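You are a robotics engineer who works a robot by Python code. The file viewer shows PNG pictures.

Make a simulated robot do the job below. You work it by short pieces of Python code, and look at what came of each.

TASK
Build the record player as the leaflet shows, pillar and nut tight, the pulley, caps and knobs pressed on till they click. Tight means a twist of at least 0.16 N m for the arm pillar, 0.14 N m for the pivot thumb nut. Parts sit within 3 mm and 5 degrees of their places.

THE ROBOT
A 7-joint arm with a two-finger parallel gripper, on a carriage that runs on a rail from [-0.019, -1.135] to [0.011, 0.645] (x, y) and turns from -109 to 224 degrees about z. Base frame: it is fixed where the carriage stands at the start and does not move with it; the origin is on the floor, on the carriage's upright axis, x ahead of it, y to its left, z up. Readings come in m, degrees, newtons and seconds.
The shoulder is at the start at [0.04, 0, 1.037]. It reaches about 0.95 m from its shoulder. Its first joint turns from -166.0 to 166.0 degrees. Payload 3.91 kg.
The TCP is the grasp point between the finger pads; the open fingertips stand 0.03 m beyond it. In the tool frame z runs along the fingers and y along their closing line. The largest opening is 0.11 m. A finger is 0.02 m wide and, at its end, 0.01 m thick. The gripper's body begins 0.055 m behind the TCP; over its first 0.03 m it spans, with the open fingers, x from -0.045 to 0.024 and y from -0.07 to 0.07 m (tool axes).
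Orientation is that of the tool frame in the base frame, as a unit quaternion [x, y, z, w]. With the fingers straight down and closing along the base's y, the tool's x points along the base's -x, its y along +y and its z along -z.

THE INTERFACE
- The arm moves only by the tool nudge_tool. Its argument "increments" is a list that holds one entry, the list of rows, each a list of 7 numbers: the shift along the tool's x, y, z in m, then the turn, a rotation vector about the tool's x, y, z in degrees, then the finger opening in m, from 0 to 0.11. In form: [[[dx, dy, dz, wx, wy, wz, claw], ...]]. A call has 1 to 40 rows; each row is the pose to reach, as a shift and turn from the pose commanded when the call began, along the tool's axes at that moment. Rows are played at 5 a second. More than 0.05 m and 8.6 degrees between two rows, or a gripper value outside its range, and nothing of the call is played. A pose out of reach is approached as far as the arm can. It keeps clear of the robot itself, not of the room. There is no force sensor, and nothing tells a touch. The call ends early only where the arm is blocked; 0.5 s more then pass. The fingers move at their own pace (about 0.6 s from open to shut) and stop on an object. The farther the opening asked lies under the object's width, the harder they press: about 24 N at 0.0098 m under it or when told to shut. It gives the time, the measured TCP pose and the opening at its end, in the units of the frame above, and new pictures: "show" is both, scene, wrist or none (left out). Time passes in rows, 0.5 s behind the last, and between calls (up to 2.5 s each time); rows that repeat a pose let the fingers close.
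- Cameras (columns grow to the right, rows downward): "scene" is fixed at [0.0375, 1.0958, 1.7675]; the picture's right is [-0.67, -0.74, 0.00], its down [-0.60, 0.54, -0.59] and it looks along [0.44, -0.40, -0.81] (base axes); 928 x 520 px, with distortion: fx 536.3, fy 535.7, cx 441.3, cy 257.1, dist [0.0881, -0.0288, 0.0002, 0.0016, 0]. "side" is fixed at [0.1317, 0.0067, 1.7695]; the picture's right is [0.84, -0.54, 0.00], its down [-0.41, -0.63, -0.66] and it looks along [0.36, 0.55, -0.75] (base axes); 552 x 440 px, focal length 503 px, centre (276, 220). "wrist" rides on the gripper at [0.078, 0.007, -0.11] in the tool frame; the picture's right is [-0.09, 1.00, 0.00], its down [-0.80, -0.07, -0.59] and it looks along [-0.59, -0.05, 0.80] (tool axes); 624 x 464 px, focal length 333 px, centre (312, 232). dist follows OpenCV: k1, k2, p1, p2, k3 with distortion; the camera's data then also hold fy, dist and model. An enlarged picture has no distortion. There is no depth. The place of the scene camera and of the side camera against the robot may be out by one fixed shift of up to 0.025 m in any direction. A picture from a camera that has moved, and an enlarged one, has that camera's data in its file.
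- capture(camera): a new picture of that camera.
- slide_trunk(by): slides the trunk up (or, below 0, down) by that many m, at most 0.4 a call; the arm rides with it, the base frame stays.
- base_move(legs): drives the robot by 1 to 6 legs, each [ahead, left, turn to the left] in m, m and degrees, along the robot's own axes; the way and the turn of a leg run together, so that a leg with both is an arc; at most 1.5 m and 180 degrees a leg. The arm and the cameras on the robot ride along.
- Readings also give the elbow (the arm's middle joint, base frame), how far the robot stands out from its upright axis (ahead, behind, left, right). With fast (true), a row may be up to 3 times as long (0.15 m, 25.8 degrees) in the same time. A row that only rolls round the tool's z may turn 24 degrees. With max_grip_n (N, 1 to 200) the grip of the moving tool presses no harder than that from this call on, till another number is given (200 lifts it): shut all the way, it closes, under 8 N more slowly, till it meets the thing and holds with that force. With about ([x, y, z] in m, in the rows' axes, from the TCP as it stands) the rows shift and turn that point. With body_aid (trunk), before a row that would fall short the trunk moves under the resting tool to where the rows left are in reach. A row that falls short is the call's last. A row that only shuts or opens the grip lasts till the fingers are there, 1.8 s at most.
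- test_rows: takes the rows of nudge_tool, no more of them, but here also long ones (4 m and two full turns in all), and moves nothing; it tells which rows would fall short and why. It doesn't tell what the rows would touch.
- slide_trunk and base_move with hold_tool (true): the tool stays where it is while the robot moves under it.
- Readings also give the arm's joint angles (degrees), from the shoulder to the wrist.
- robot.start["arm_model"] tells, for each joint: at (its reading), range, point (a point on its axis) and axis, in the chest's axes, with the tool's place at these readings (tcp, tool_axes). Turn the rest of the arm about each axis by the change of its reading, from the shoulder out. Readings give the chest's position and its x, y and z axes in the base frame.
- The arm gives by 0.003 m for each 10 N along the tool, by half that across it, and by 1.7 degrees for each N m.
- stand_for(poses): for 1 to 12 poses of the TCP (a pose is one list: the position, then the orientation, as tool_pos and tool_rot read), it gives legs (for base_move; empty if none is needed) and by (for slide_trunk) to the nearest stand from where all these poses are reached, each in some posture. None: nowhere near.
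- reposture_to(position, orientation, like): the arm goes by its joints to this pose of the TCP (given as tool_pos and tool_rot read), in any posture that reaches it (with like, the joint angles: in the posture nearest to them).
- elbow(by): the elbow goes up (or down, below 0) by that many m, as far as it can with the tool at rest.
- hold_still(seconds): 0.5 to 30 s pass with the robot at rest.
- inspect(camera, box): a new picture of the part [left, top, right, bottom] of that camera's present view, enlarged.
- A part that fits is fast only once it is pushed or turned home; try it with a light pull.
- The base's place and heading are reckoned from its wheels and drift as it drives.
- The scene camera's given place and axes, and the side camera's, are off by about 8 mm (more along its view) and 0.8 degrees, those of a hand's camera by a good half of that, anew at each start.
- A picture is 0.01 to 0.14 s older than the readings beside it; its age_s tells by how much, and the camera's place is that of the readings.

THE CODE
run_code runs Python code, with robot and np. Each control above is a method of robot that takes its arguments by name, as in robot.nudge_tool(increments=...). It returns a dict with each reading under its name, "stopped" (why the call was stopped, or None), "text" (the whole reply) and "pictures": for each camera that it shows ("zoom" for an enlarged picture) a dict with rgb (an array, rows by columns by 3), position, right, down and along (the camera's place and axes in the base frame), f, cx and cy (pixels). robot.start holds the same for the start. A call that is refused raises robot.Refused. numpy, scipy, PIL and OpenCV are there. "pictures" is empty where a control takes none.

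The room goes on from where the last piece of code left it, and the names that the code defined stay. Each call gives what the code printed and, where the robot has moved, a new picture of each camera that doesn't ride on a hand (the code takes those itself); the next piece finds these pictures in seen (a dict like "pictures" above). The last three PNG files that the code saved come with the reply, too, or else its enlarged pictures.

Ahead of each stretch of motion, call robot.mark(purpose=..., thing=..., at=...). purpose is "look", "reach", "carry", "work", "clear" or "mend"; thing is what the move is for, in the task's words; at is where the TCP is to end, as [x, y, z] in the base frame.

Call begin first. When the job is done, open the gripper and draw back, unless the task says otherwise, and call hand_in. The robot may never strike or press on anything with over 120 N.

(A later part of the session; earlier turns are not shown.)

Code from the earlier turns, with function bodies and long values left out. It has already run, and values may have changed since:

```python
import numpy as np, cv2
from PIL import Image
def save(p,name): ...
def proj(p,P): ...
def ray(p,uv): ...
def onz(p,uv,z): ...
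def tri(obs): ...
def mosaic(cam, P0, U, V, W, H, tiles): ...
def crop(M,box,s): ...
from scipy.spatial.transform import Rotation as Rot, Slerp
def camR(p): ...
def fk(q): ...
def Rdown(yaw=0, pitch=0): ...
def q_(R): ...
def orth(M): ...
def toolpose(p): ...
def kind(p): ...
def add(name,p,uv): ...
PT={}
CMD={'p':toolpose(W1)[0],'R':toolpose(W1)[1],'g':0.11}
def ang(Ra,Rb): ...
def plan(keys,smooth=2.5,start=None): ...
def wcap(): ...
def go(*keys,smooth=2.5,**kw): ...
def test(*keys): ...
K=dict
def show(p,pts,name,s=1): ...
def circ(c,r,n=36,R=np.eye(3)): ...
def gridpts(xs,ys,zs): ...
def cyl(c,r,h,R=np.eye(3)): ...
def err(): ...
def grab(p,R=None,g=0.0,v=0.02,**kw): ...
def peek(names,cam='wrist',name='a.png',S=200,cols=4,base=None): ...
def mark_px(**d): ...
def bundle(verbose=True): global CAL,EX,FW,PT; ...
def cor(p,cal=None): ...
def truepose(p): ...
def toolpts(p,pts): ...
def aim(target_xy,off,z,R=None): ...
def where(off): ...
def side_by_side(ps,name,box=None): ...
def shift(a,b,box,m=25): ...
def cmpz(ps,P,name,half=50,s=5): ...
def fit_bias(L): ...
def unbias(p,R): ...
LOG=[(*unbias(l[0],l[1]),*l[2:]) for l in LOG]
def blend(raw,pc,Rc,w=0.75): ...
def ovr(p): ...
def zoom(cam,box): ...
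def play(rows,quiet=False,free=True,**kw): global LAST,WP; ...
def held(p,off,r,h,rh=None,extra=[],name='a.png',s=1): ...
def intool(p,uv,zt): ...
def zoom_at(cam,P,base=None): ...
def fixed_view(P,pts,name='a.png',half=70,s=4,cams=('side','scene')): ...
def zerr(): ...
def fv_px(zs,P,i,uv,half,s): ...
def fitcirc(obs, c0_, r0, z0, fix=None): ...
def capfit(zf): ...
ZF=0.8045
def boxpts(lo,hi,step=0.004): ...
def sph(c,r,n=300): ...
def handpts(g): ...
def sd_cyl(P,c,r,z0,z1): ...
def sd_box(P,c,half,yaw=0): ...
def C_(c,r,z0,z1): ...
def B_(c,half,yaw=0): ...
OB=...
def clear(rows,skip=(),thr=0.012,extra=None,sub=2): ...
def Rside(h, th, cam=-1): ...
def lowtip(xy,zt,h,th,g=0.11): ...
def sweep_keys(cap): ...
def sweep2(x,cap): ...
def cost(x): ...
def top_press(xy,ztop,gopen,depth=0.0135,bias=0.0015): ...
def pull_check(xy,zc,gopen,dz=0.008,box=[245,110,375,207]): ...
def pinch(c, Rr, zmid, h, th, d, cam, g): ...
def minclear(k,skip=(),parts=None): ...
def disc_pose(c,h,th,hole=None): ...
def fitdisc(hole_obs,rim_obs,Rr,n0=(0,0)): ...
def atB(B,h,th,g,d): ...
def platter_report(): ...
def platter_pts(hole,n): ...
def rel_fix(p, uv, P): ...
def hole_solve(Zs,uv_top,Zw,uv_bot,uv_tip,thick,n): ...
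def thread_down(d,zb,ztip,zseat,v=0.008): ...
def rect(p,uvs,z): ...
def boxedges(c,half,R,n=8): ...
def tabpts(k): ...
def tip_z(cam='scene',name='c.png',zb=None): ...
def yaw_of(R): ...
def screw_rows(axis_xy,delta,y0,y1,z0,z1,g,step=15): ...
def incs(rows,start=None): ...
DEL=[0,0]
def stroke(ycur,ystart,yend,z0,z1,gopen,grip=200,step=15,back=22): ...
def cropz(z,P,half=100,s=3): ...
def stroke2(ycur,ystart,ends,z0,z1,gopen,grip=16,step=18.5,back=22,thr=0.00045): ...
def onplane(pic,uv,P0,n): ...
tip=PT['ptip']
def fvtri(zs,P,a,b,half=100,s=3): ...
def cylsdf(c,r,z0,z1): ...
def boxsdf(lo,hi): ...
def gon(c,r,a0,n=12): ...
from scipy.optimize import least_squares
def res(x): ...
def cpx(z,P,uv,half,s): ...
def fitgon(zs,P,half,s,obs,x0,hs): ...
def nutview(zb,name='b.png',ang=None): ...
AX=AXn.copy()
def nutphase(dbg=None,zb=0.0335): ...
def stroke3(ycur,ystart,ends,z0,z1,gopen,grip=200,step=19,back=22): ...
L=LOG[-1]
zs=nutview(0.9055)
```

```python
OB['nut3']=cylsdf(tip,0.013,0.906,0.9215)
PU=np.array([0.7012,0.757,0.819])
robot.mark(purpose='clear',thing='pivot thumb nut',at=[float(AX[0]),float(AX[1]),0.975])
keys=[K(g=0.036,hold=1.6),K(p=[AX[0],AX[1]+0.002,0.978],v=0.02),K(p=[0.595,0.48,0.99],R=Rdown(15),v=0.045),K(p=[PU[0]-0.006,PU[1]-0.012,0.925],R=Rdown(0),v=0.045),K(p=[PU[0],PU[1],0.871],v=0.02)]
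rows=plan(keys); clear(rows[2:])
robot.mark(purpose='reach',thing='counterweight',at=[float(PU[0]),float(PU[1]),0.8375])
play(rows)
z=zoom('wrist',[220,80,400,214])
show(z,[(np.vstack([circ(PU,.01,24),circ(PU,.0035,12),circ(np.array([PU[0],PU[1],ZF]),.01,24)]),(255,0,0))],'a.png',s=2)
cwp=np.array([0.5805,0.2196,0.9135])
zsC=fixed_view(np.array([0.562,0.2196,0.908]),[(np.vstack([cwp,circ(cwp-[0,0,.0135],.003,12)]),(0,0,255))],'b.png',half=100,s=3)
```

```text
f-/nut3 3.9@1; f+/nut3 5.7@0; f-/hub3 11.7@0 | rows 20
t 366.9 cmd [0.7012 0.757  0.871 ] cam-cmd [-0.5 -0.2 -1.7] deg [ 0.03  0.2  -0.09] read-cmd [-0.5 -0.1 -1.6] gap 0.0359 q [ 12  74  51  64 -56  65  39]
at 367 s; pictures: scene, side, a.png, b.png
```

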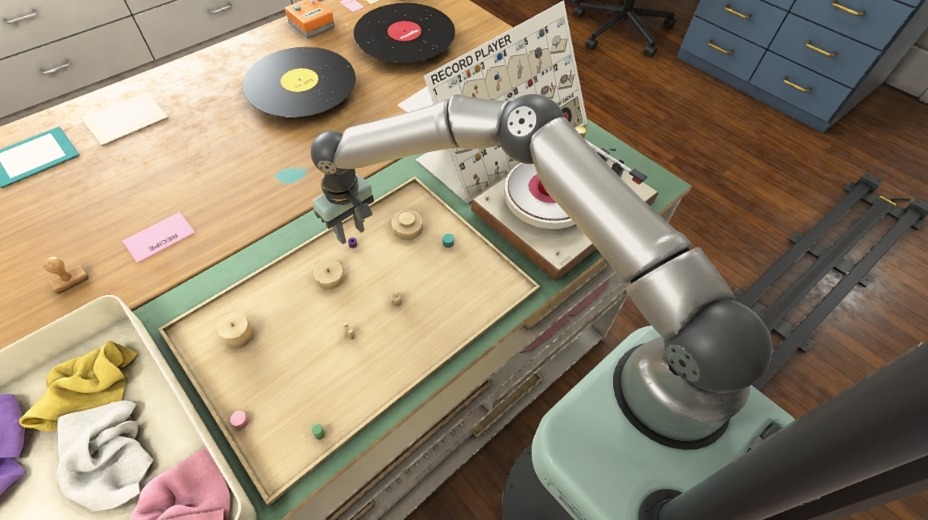

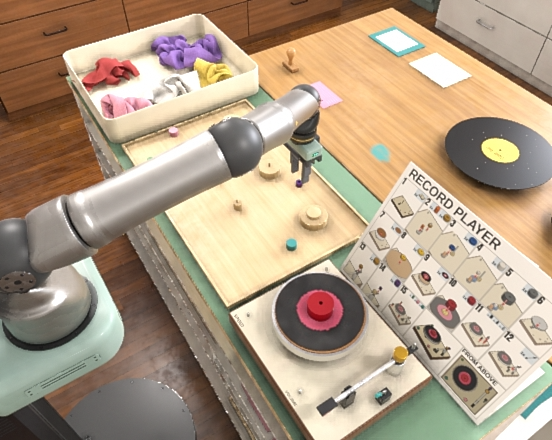

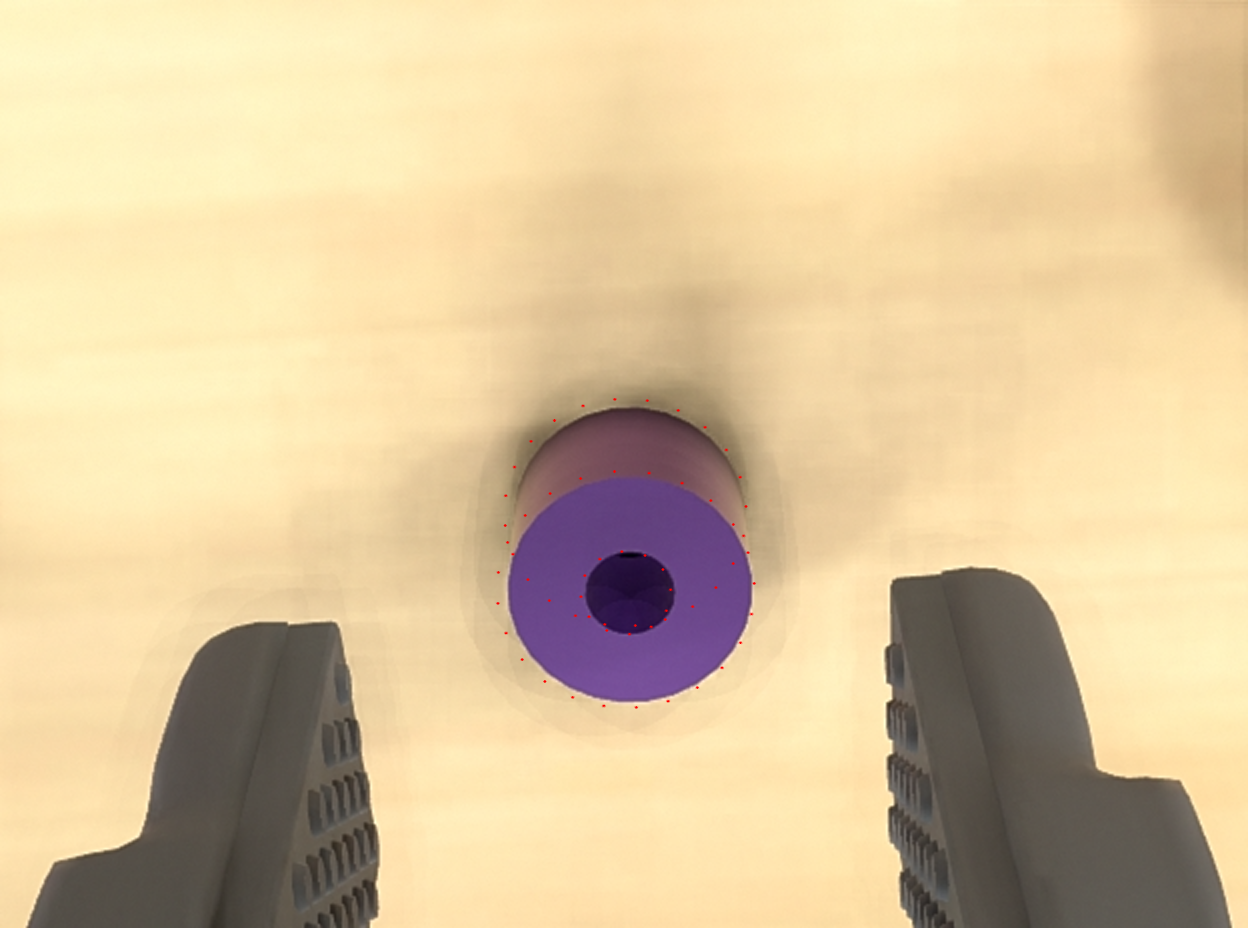

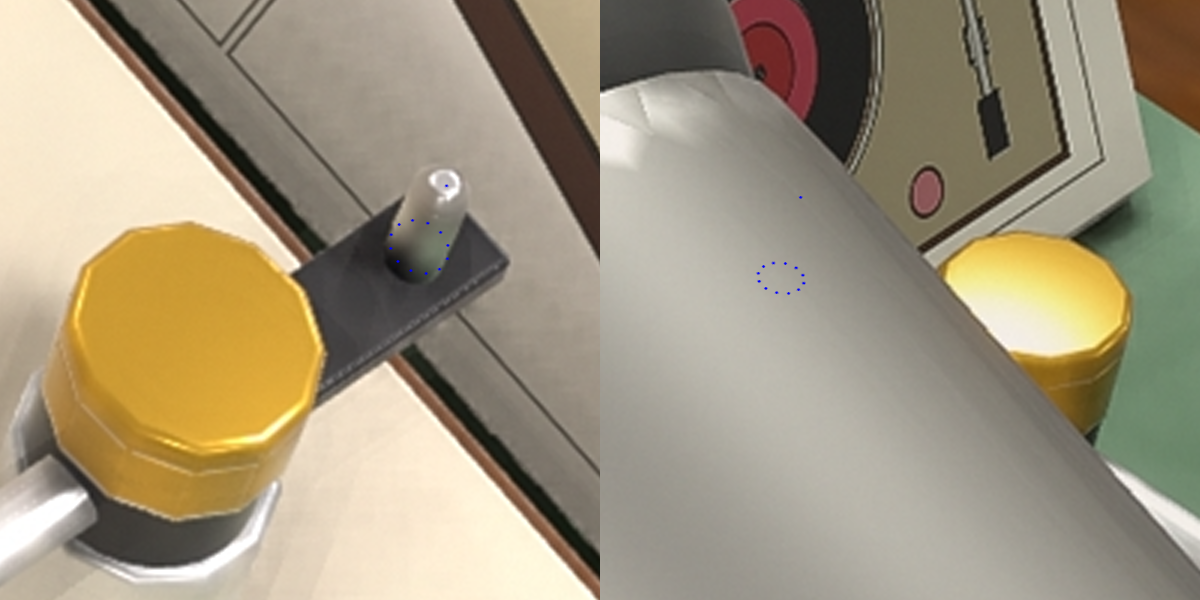

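```python
Pn0=np.array([0.5441,0.2195,0.915])
r=tri([(cor(zsC[0]),cpx(zsC[0],np.array([0.562,0.2196,0.908]),(444,182),100,3)),(cor(zs[1]),cpx(zs[1],Pn0,(625-600,113),75,4))]); print(r); cwp=r[0]
print('base',onz(cor(zsC[0]),cpx(zsC[0],np.array([0.562,0.2196,0.908]),(416,256),100,3),0.8985))
pw=onz(cor(z),(630/2-.25,592/2-.25),0.819); t,R=truepose(z); o=R.T@(pw-t); print(o)
d=CMD['R']@np.array([o[0]+0.0005,o[1],0])
grab(np.array([CMD['p'][0]+d[0],CMD['p'][1]+d[1],0.8383]),v=0.014)
z=zoom('wrist',[220,95,400,230]); t,R=truepose(z); zt=t[2]-0.819; print('zt',zt)
held(z,[-0.0005,0,zt],0.0095,0.0,rh=0.0035,name='c.png',s=1)
OB.pop('purple',None)
if 0.016<LAST['finger_gap']<0.021:
    robot.mark(purpose='carry',thing='counterweight',at=[float(cwp[0]),float(cwp[1]),0.932])
    keys=[K(p=CMD['p']+[0,0,0.045],v=0.02),K(p=[0.62,0.52,0.985],v=0.045),K(p=[cwp[0],cwp[1]+0.025,0.99],v=0.045),K(p=[cwp[0]-0.0004,cwp[1],0.9525],v=0.014)]
    rows=plan(keys); clear(rows); play(rows)
    z=zoom('wrist',[220,95,400,230]); held(z,[-0.0005,0,zt],0.0095,0.0,rh=0.0035,name='a.png',s=2,extra=[(np.vstack([cwp,circ(cwp-[0,0,.015],.003,12)]),(255,0,0))])
    nc=np.array([cwp[0],cwp[1],CMD['p'][2]-0.0335]); Pv=cwp+[0,0,0.006]
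    zs=fixed_view(Pv,[(np.array([cwp]),(255,0,0)),(np.vstack([circ(nc,.0095,24),circ(nc+[0,0,.0145],.0095,24),nc+[0,0,.0145]]),(0,0,255))],'b.png',half=75,s=4)
```

```text
(array([0.5793, 0.2194, 0.9157]), [np.float64(0.00012449819886022412), np.float64(0.0001244981988601145)])
base [0.5803 0.2193 0.8985]
[-0.0001  0.0004  0.0516]
t 368.5 cmd [0.7008 0.7574 0.8383] cam-cmd [-0.8 -0.9 -1. ] deg [-0.    0.19 -0.1 ] read-cmd [-0.1 -1.1 -0.7] gap 0.0178 q [ 11  77  51  63 -58  64  39]
zt 0.019061587430943994
f+/cwpin3 6.5@20; f-/cwpin3 6.5@20; f+/floor 8.1@0; f-/floor 8.1@0; f+/nut3 11.6@20; f-/nut3 11.6@20 | rows 21
t 373.0 cmd [0.5789 0.2194 0.9525] cam-cmd [ 1.  -0.5 -0.3] deg [ 0.04  0.2  -0.14] read-cmd [-0.5 -0.1  0.6] gap 0.0178 q [ 62  68  56  65 -54  72 -10]
at 373 s; pictures: scene, side, c.png, a.png, b.png
```

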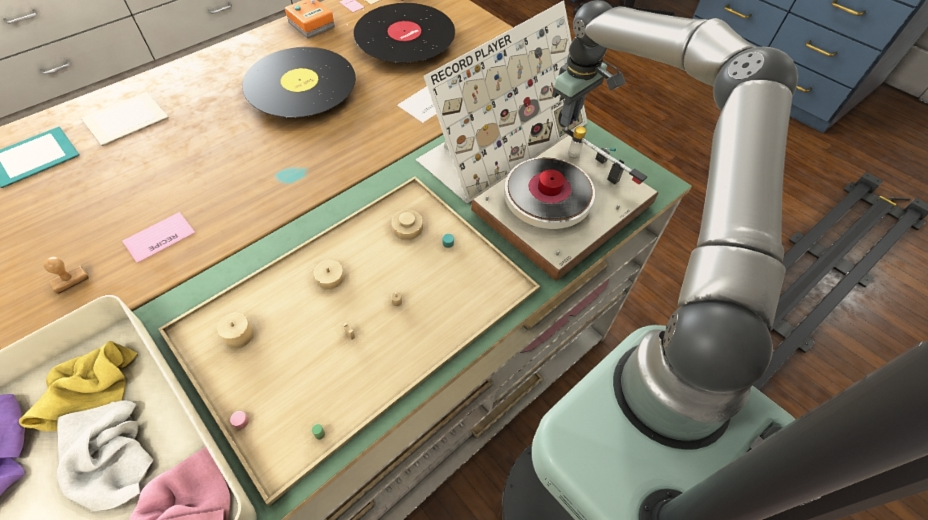

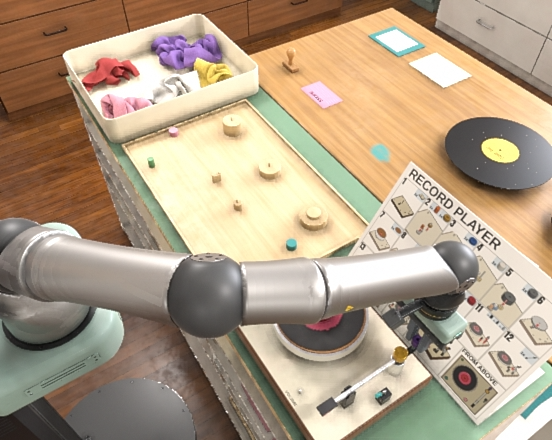

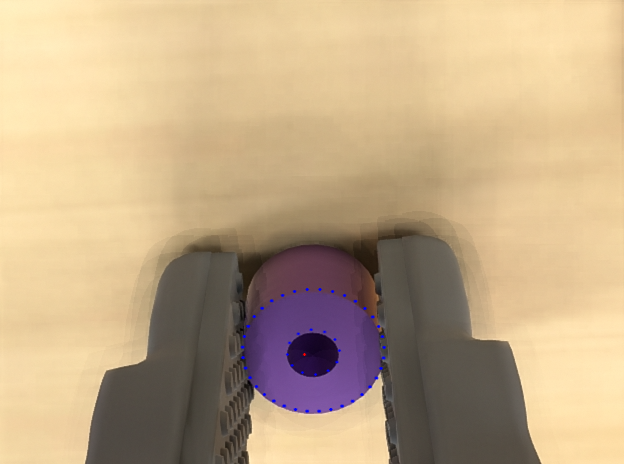

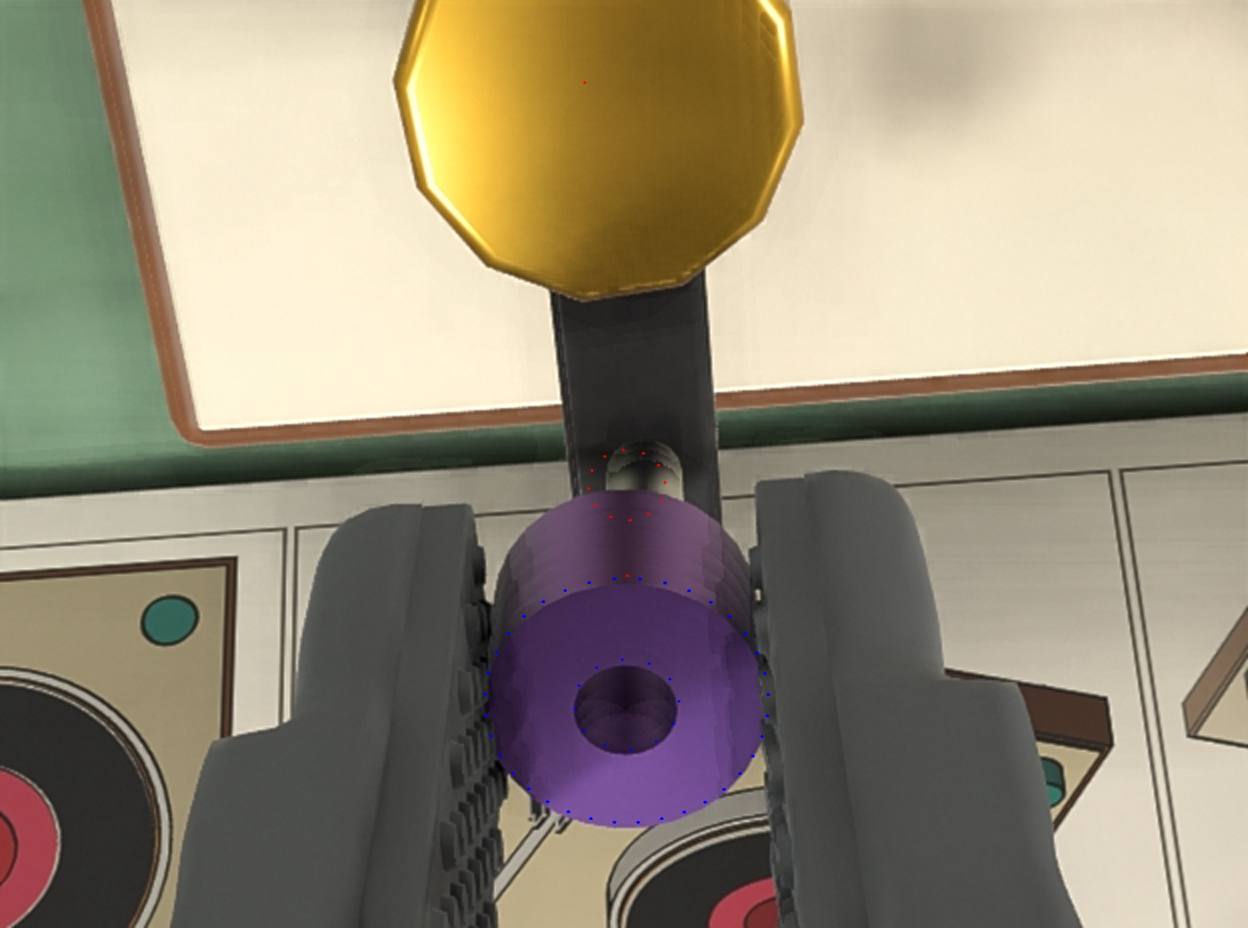

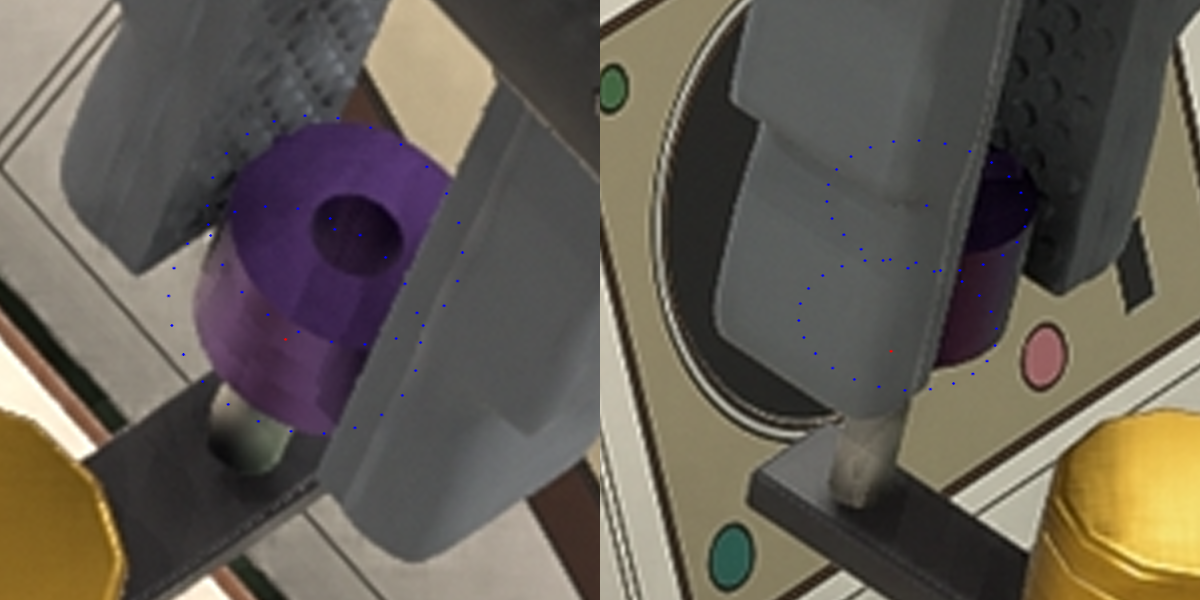

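```python
h=fvtri(zs,Pv,(358,234),(937,193),75,4); print('hole',h)
print('pin foot',fvtri(zs,Pv,(245,440),(860,488),75,4))
t,R=truepose(z)
print('wrist pin foot',np.round(intool(z,(644/2-.25,478/2-.25),t[2]-0.9005)*1000,1),'hole',np.round(intool(z,(626/2-.25,709/2-.25),zt)*1000,1))
```

```text
hole (array([0.5797, 0.2178, 0.9342]), [np.float64(0.0003447175597055283), np.float64(0.0003447175597055517)])
pin foot (array([0.5794, 0.2192, 0.8987]), [np.float64(0.00031449552454806495), np.float64(0.0003144955245481396)])
wrist pin foot [ 0.2  1.5 51.9] hole [-0.8 -0.  19.1]
at 373 s; pictures: none, as the robot has not moved
```

```python
p=CMD['p']+[-0.0005,0.0015,0]; zb=0.9197
go(K(p=p-[0,0,zb-0.9177],v=0.003),K(p=p-[0,0,zb-0.9095],v=0.003),smooth=1.5,free=False)
e=zerr(); print('zerr',e)
if e<0.0028:
    go(K(p=p-[0,0,zb-0.8985],v=0.005),smooth=1.5,free=False); print('zerr',zerr())
z=zoom('wrist',[220,95,400,230]); held(z,[-0.0005,0,zt],0.0095,0.0,rh=0.0035,name='a.png',s=1)
nc=np.array([0.5794,0.2193,0.8987]); Pv=nc+[0,0,0.01]
zs=fixed_view(Pv,[(np.vstack([circ(nc,.0095,24),circ(nc+[0,0,.0145],.0095,24),nc+[0,0,.0145]]),(0,0,255))],'b.png',half=75,s=4)
```

```text
t 374.4 cmd [0.5784 0.2209 0.9423] cam-cmd [ 0.7 -0.3 -1.3] deg [ 0.1   0.24 -0.07] read-cmd [ 1.  -0.8 -1.5] gap 0.0178 q [ 62  68  55  66 -54  71 -10]
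zerr -0.0014123325592983406
t 375.6 cmd [0.5784 0.2209 0.9313] cam-cmd [-1.4 -0.2 -1. ] deg [-0.02  0.2  -0.07] read-cmd [ 0.4 -0.3  0.2] gap 0.0178 q [ 62  69  55  66 -54  70 -10]
zerr -0.00044022924935303577
at 376 s; pictures: scene, side, a.png, b.png
```

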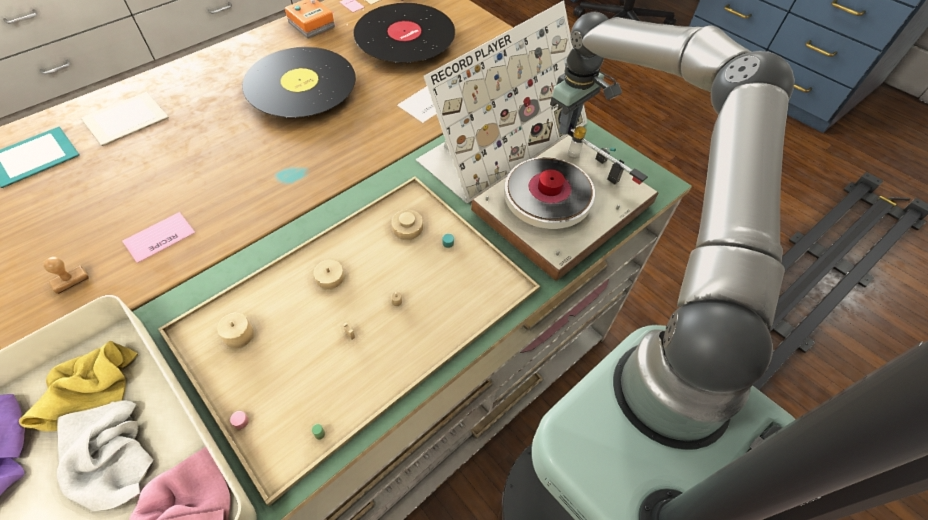

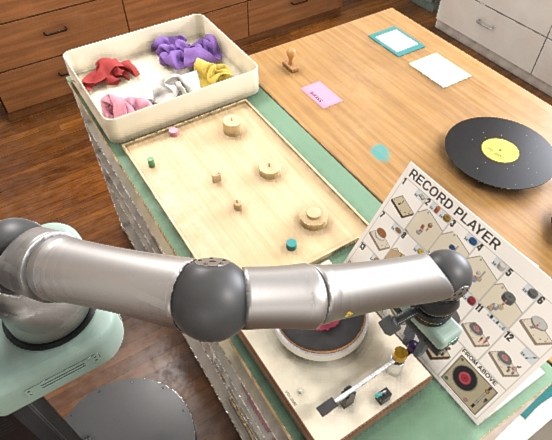

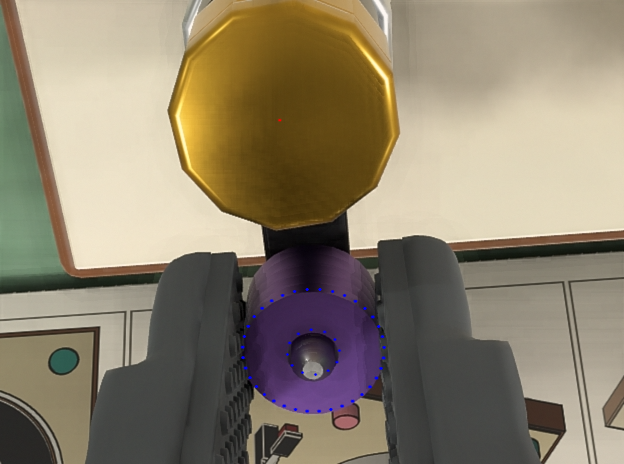

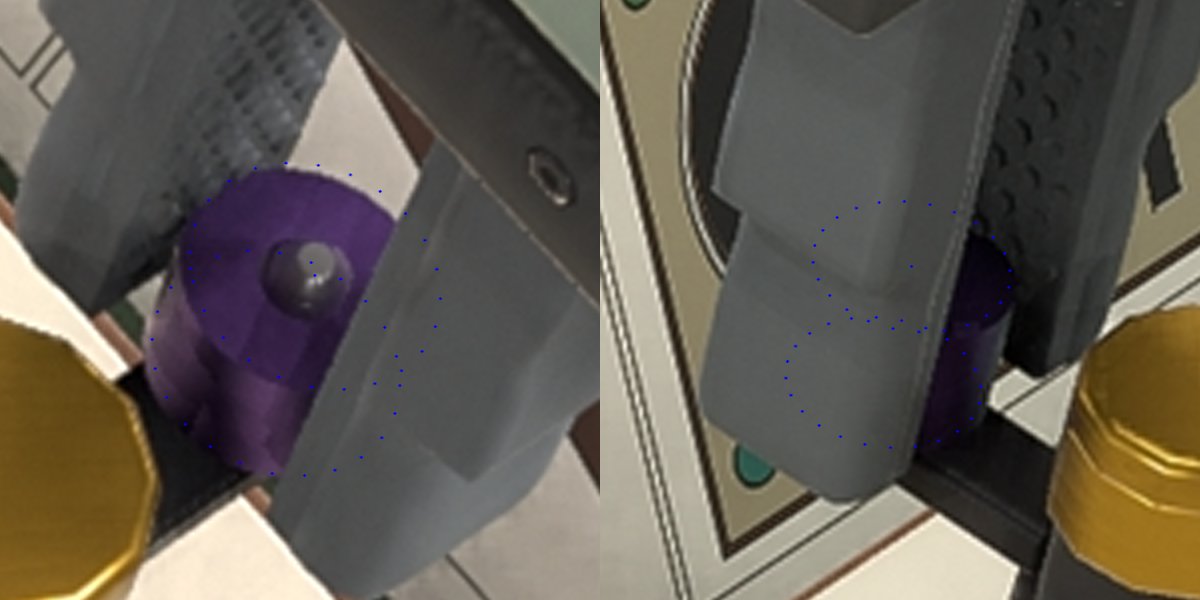

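```python
ZK={}
for n,f in (('teal','a.png'),('green','b.png'),('pink','c.png')):
    P=PT[n]; r={'teal':0.0125,'green':0.009,'pink':0.0125}[n]
    ZK[n]=fixed_view(P,[(np.vstack([P,circ(P,r,24),circ(np.array([P[0],P[1],ZF]),r,24)]),(255,0,0))],f,half=75,s=4)
```

```text
at 376 s; pictures: a.png, b.png, c.png
```

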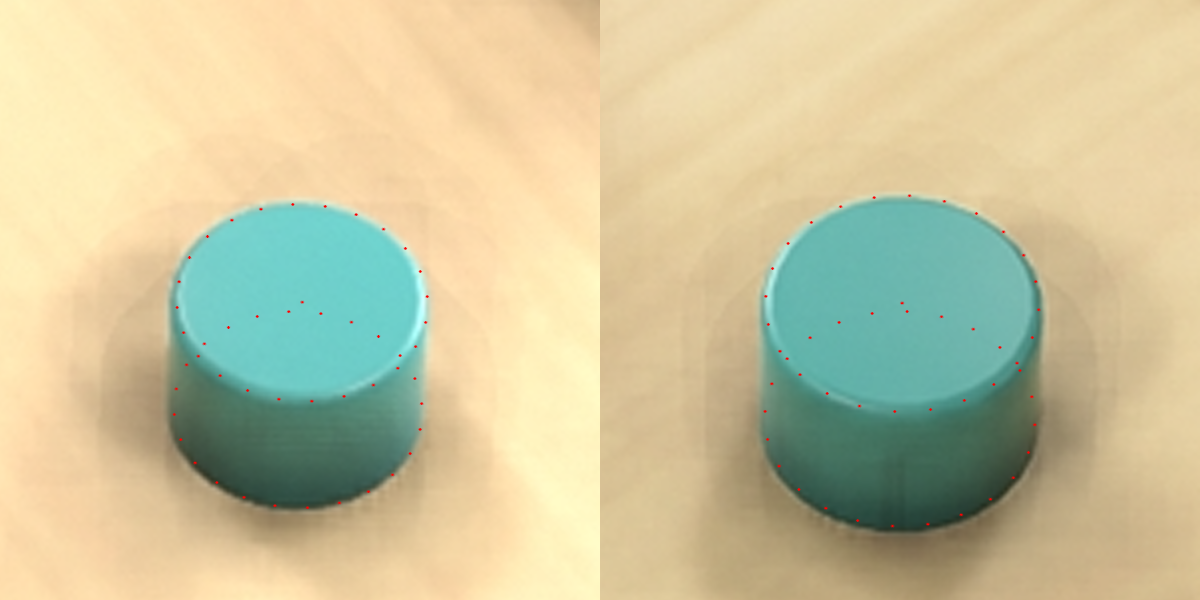

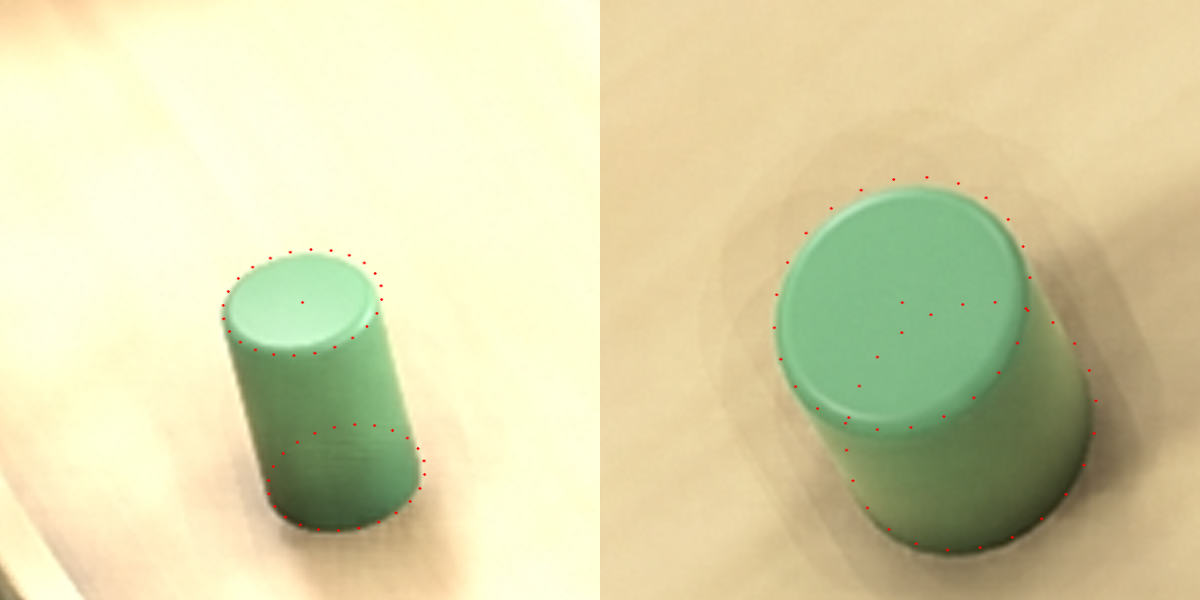

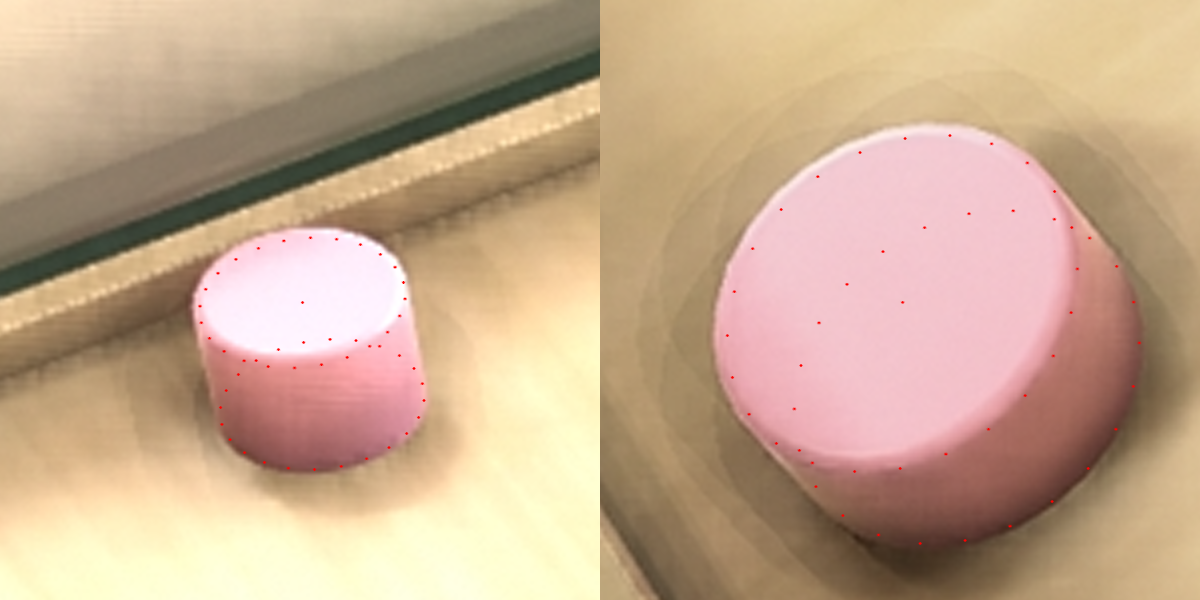

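```python
for n,a,b in (('teal',(299,299),(902,302)),('green',(301,303),(901,306)),('pink',(300,293),(896,292))):
    r=fvtri(ZK[n],PT[n],a,b,75,4); print(n,r)
OB['cw3']=cylsdf([0.5794,0.2193],0.0095,0.898,0.916)
TE=np.array([0.5672,0.597,0.8222])
robot.mark(purpose='clear',thing='counterweight',at=[0.5784,0.2209,0.975])
keys=[K(g=0.04,hold=1.6),K(p=[0.5784,0.223,0.975],v=0.02),K(p=[0.572,0.44,0.975],v=0.045),K(p=[TE[0],TE[1]-0.012,0.925],v=0.04),K(p=[TE[0],TE[1],0.873],v=0.02)]
rows=plan(keys); clear(rows[2:])
robot.mark(purpose='reach',thing='teal knob',at=[float(TE[0]),float(TE[1]),0.8375])
play(rows)
z=zoom('wrist',[220,80,400,214])
show(z,[(np.vstack([circ(TE,.013,24),TE,circ(np.array([TE[0],TE[1],ZF]),.013,24)]),(255,0,0))],'a.png',s=2)
ims=[]; ZP={}
for n in ('speed_pin','lamp_pin','vol_pin'):
    P=PT[n]; ZP[n]=fixed_view(P,[(np.vstack([P,circ(np.array([P[0],P[1],0.848]),.003,8)]),(255,0,0))],'b.png',half=50,s=4); ims.append(np.array(Image.open('b.png')))
Image.fromarray(np.vstack(ims)).save('b.png')
zsC=fixed_view(np.array([0.562,0.2196,0.908]),[],'c.png',half=100,s=3)
```

```text
teal (array([0.5672, 0.597 , 0.8223]), [np.float64(1.298419142305732e-05), np.float64(1.2984191423169894e-05)])
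green (array([0.4047, 1.0416, 0.8315]), [np.float64(6.630010909599122e-06), np.float64(6.630010909578143e-06)])
pink (array([0.5144, 1.1308, 0.822 ]), [np.float64(0.00011145738407819086), np.float64(0.00011145738407835742)])
f-/cw3 8.1@1 | rows 16
t 379.7 cmd [0.5672 0.597  0.873 ] cam-cmd [-0.4  0.8 -3.5] deg [-0.07  0.17 -0.12] read-cmd [-0.4  0.6 -2.2] gap 0.0398 q [ 39  61  52 103 -62  51  43]
at 380 s; pictures: scene, side, a.png, b.png, c.png
```

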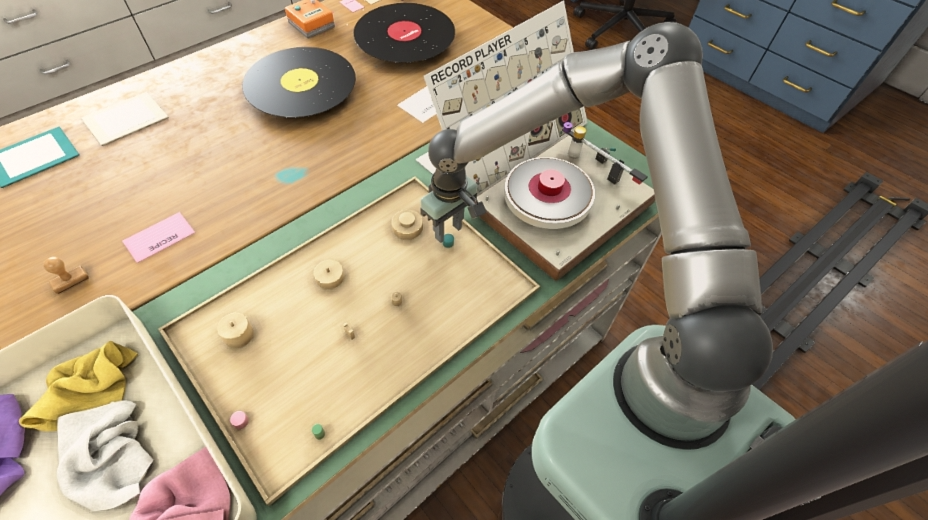

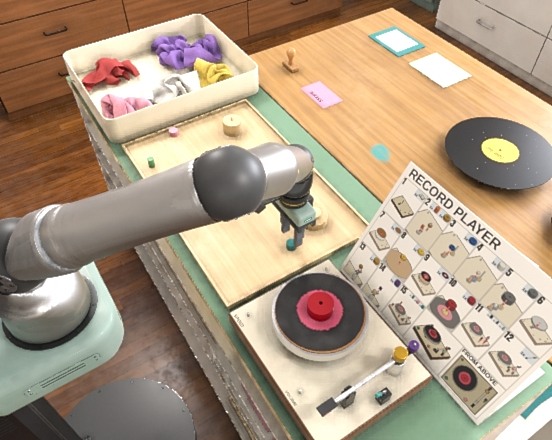

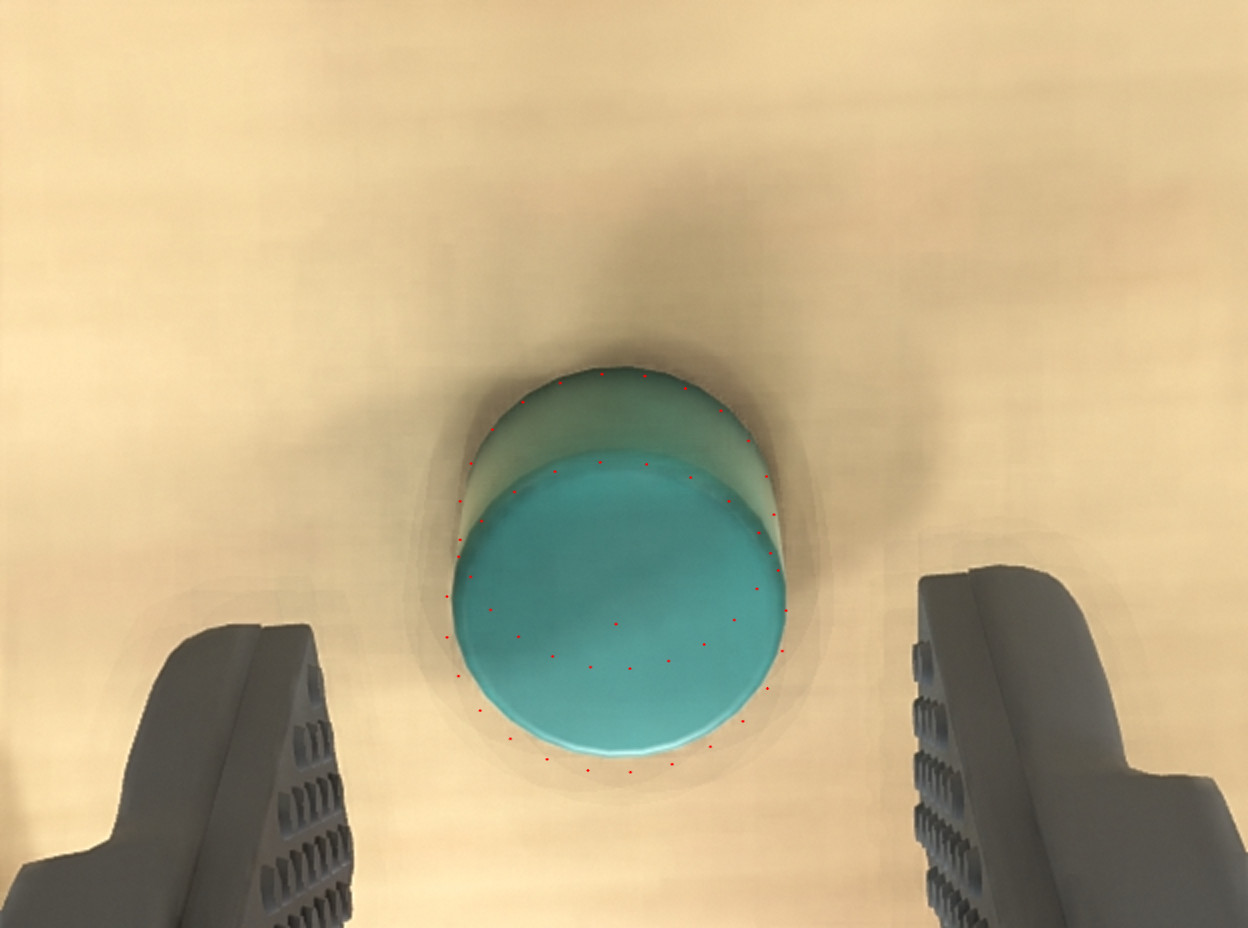

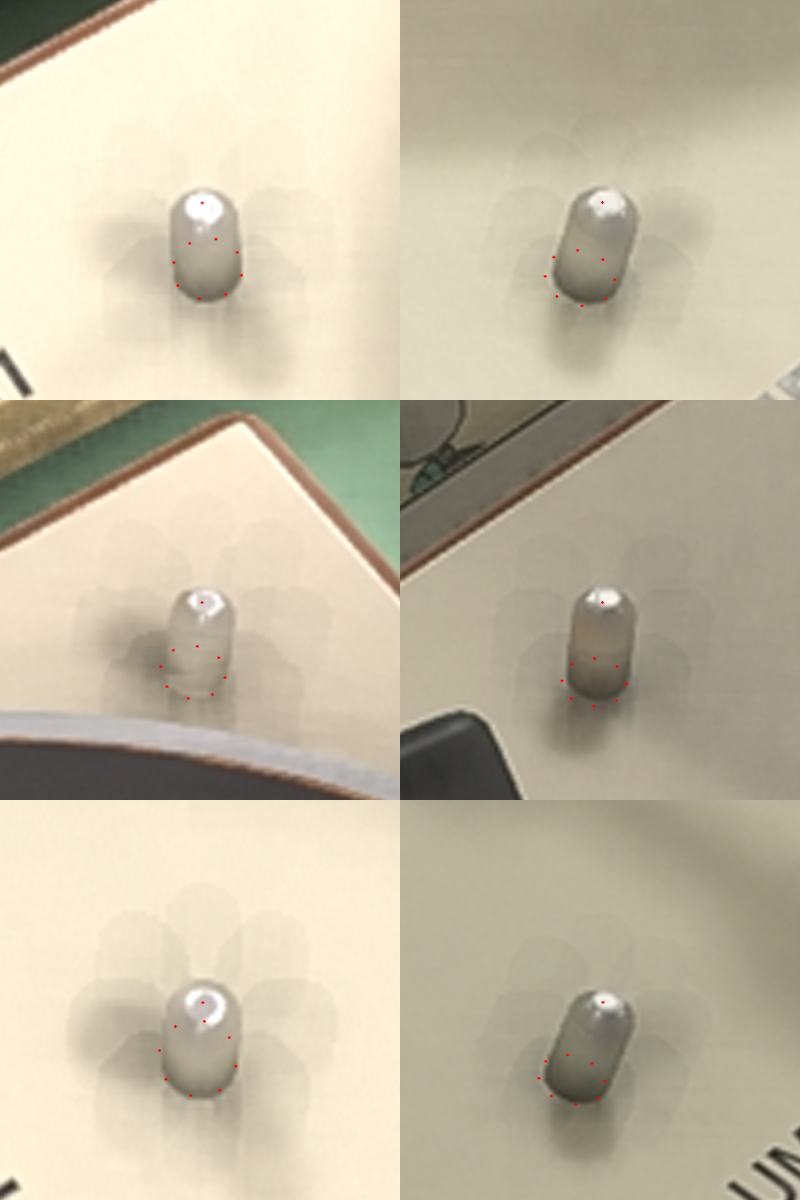

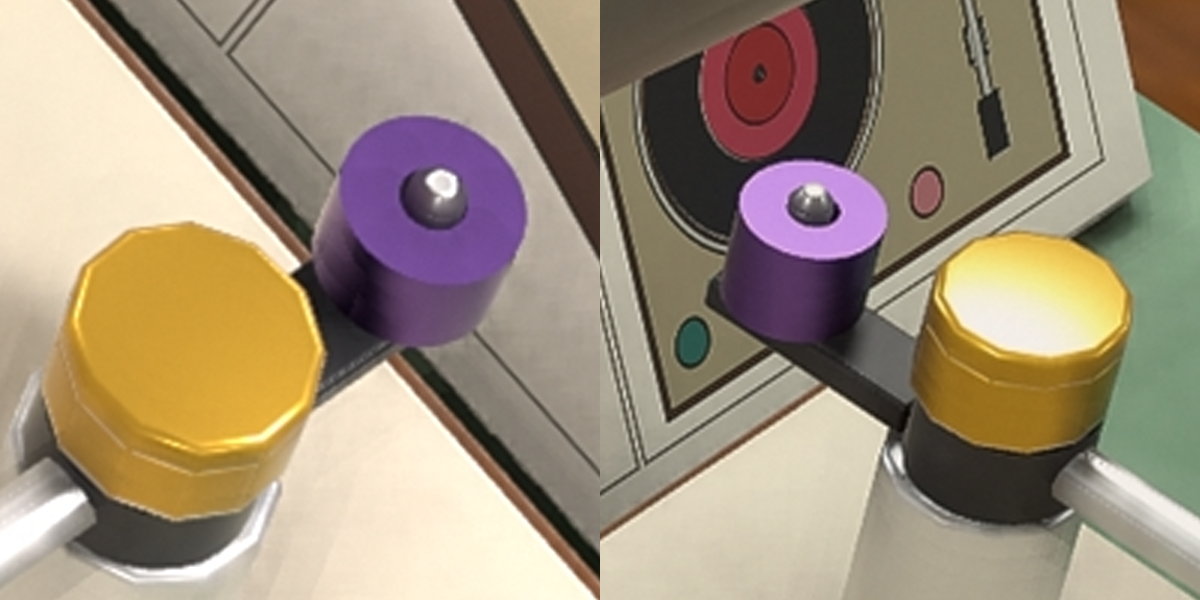

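```python
PIN={}
for n,a,b in (('speed_pin',(203,206),(604,202)),('lamp_pin',(204,203),(603,198)),('vol_pin',(204,207),(604,202))):
    r=fvtri(ZP[n],PT[n],a,b,50,4); print(n,r); PIN[n]=r[0]
pw=onz(cor(z),(619/2-.25,608/2-.25),0.8218); t,R=truepose(z); o=R.T@(pw-t); print(o)
d=CMD['R']@np.array([o[0]+0.0005,o[1],0])
grab(np.array([CMD['p'][0]+d[0],CMD['p'][1]+d[1],0.8398]),v=0.014)
z=zoom('wrist',[220,95,400,230]); t,R=truepose(z); zt=t[2]-0.8222; zbo=t[2]-ZF; print('zt',zt,zbo)
held(z,[-0.0005,0,zbo],0.013,0.0177,name='c.png',s=1)
OB.pop('teal',None)
def hover_view(pin,r,h,zbo,off=(-0.0005,0)):
    z=zoom('wrist',[220,80,400,214])
    held(z,[off[0],off[1],zbo],r,h,name='a.png',s=2,extra=[(np.vstack([pin,circ(np.array([pin[0],pin[1],0.848]),.003,12)]),(255,0,0))])
    nc=np.array([pin[0],pin[1],CMD['p'][2]-zbo]); Pv=nc+[0,0,0.0]
    zs=fixed_view(Pv,[(np.array([pin]),(255,0,0)),(np.vstack([circ(nc,r,24),circ(nc+[0,0,h],r,24),nc+[0,0,h]]),(0,0,255))],'b.png',half=75,s=4)
    return z,zs,Pv
pin=PIN['speed_pin']
if 0.023<LAST['finger_gap']<0.028:
    robot.mark(purpose='carry',thing='teal knob',at=[float(pin[0]),float(pin[1]),0.884])
    keys=[K(p=CMD['p']+[0,0,0.045],v=0.02),K(p=[0.43,0.55,0.935],v=0.04),K(p=[pin[0]+0.003,pin[1]+0.006,0.935],v=0.03),K(p=[pin[0]-0.0004,pin[1],0.876+zbo],v=0.014)]
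    rows=plan(keys); clear(rows,extra={'knob':cyl(np.array([0,0,zbo]),0.013,-0.018)}); play(rows)
    z,zs,Pv=hover_view(pin,0.013,0.0177,zbo)
```

```text
speed_pin (array([0.3726, 0.471 , 0.8589]), [np.float64(1.5809068729548318e-06), np.float64(1.5809068729032418e-06)])
lamp_pin (array([0.5759, 0.4745, 0.8592]), [np.float64(6.53810060822915e-05), np.float64(6.5381006082218e-05)])
vol_pin (array([0.3693, 0.2807, 0.8585]), [np.float64(6.489464796264021e-06), np.float64(6.4894647962585586e-06)])
[ 0.0005 -0.0004  0.0477]
t 381.3 cmd [0.5662 0.5966 0.8398] cam-cmd [-0.7  1.1 -1.4] deg [-0.12  0.15  0.07] read-cmd [-0.   0.5 -3.2] gap 0.0243 q [ 37  63  48 102 -65  48  44]
zt 0.0172526787992362 0.03495267879923625
knob/floor -13.3@0; knob/counter -8.8@0; knob/speed_pin 9.5@13; f+/floor 9.6@0; f-/floor 9.6@0; knob/plinth 10.5@13 | rows 14
t 384.4 cmd [0.3722 0.471  0.911 ] cam-cmd [-0.5 -0.7  1.4] deg [-0.09  0.14 -0.08] read-cmd [-0.6  0.1  0.9] gap 0.0243 q [ 73  43  56 135 -66  38  35]
at 384 s; pictures: scene, side, c.png, a.png, b.png
```

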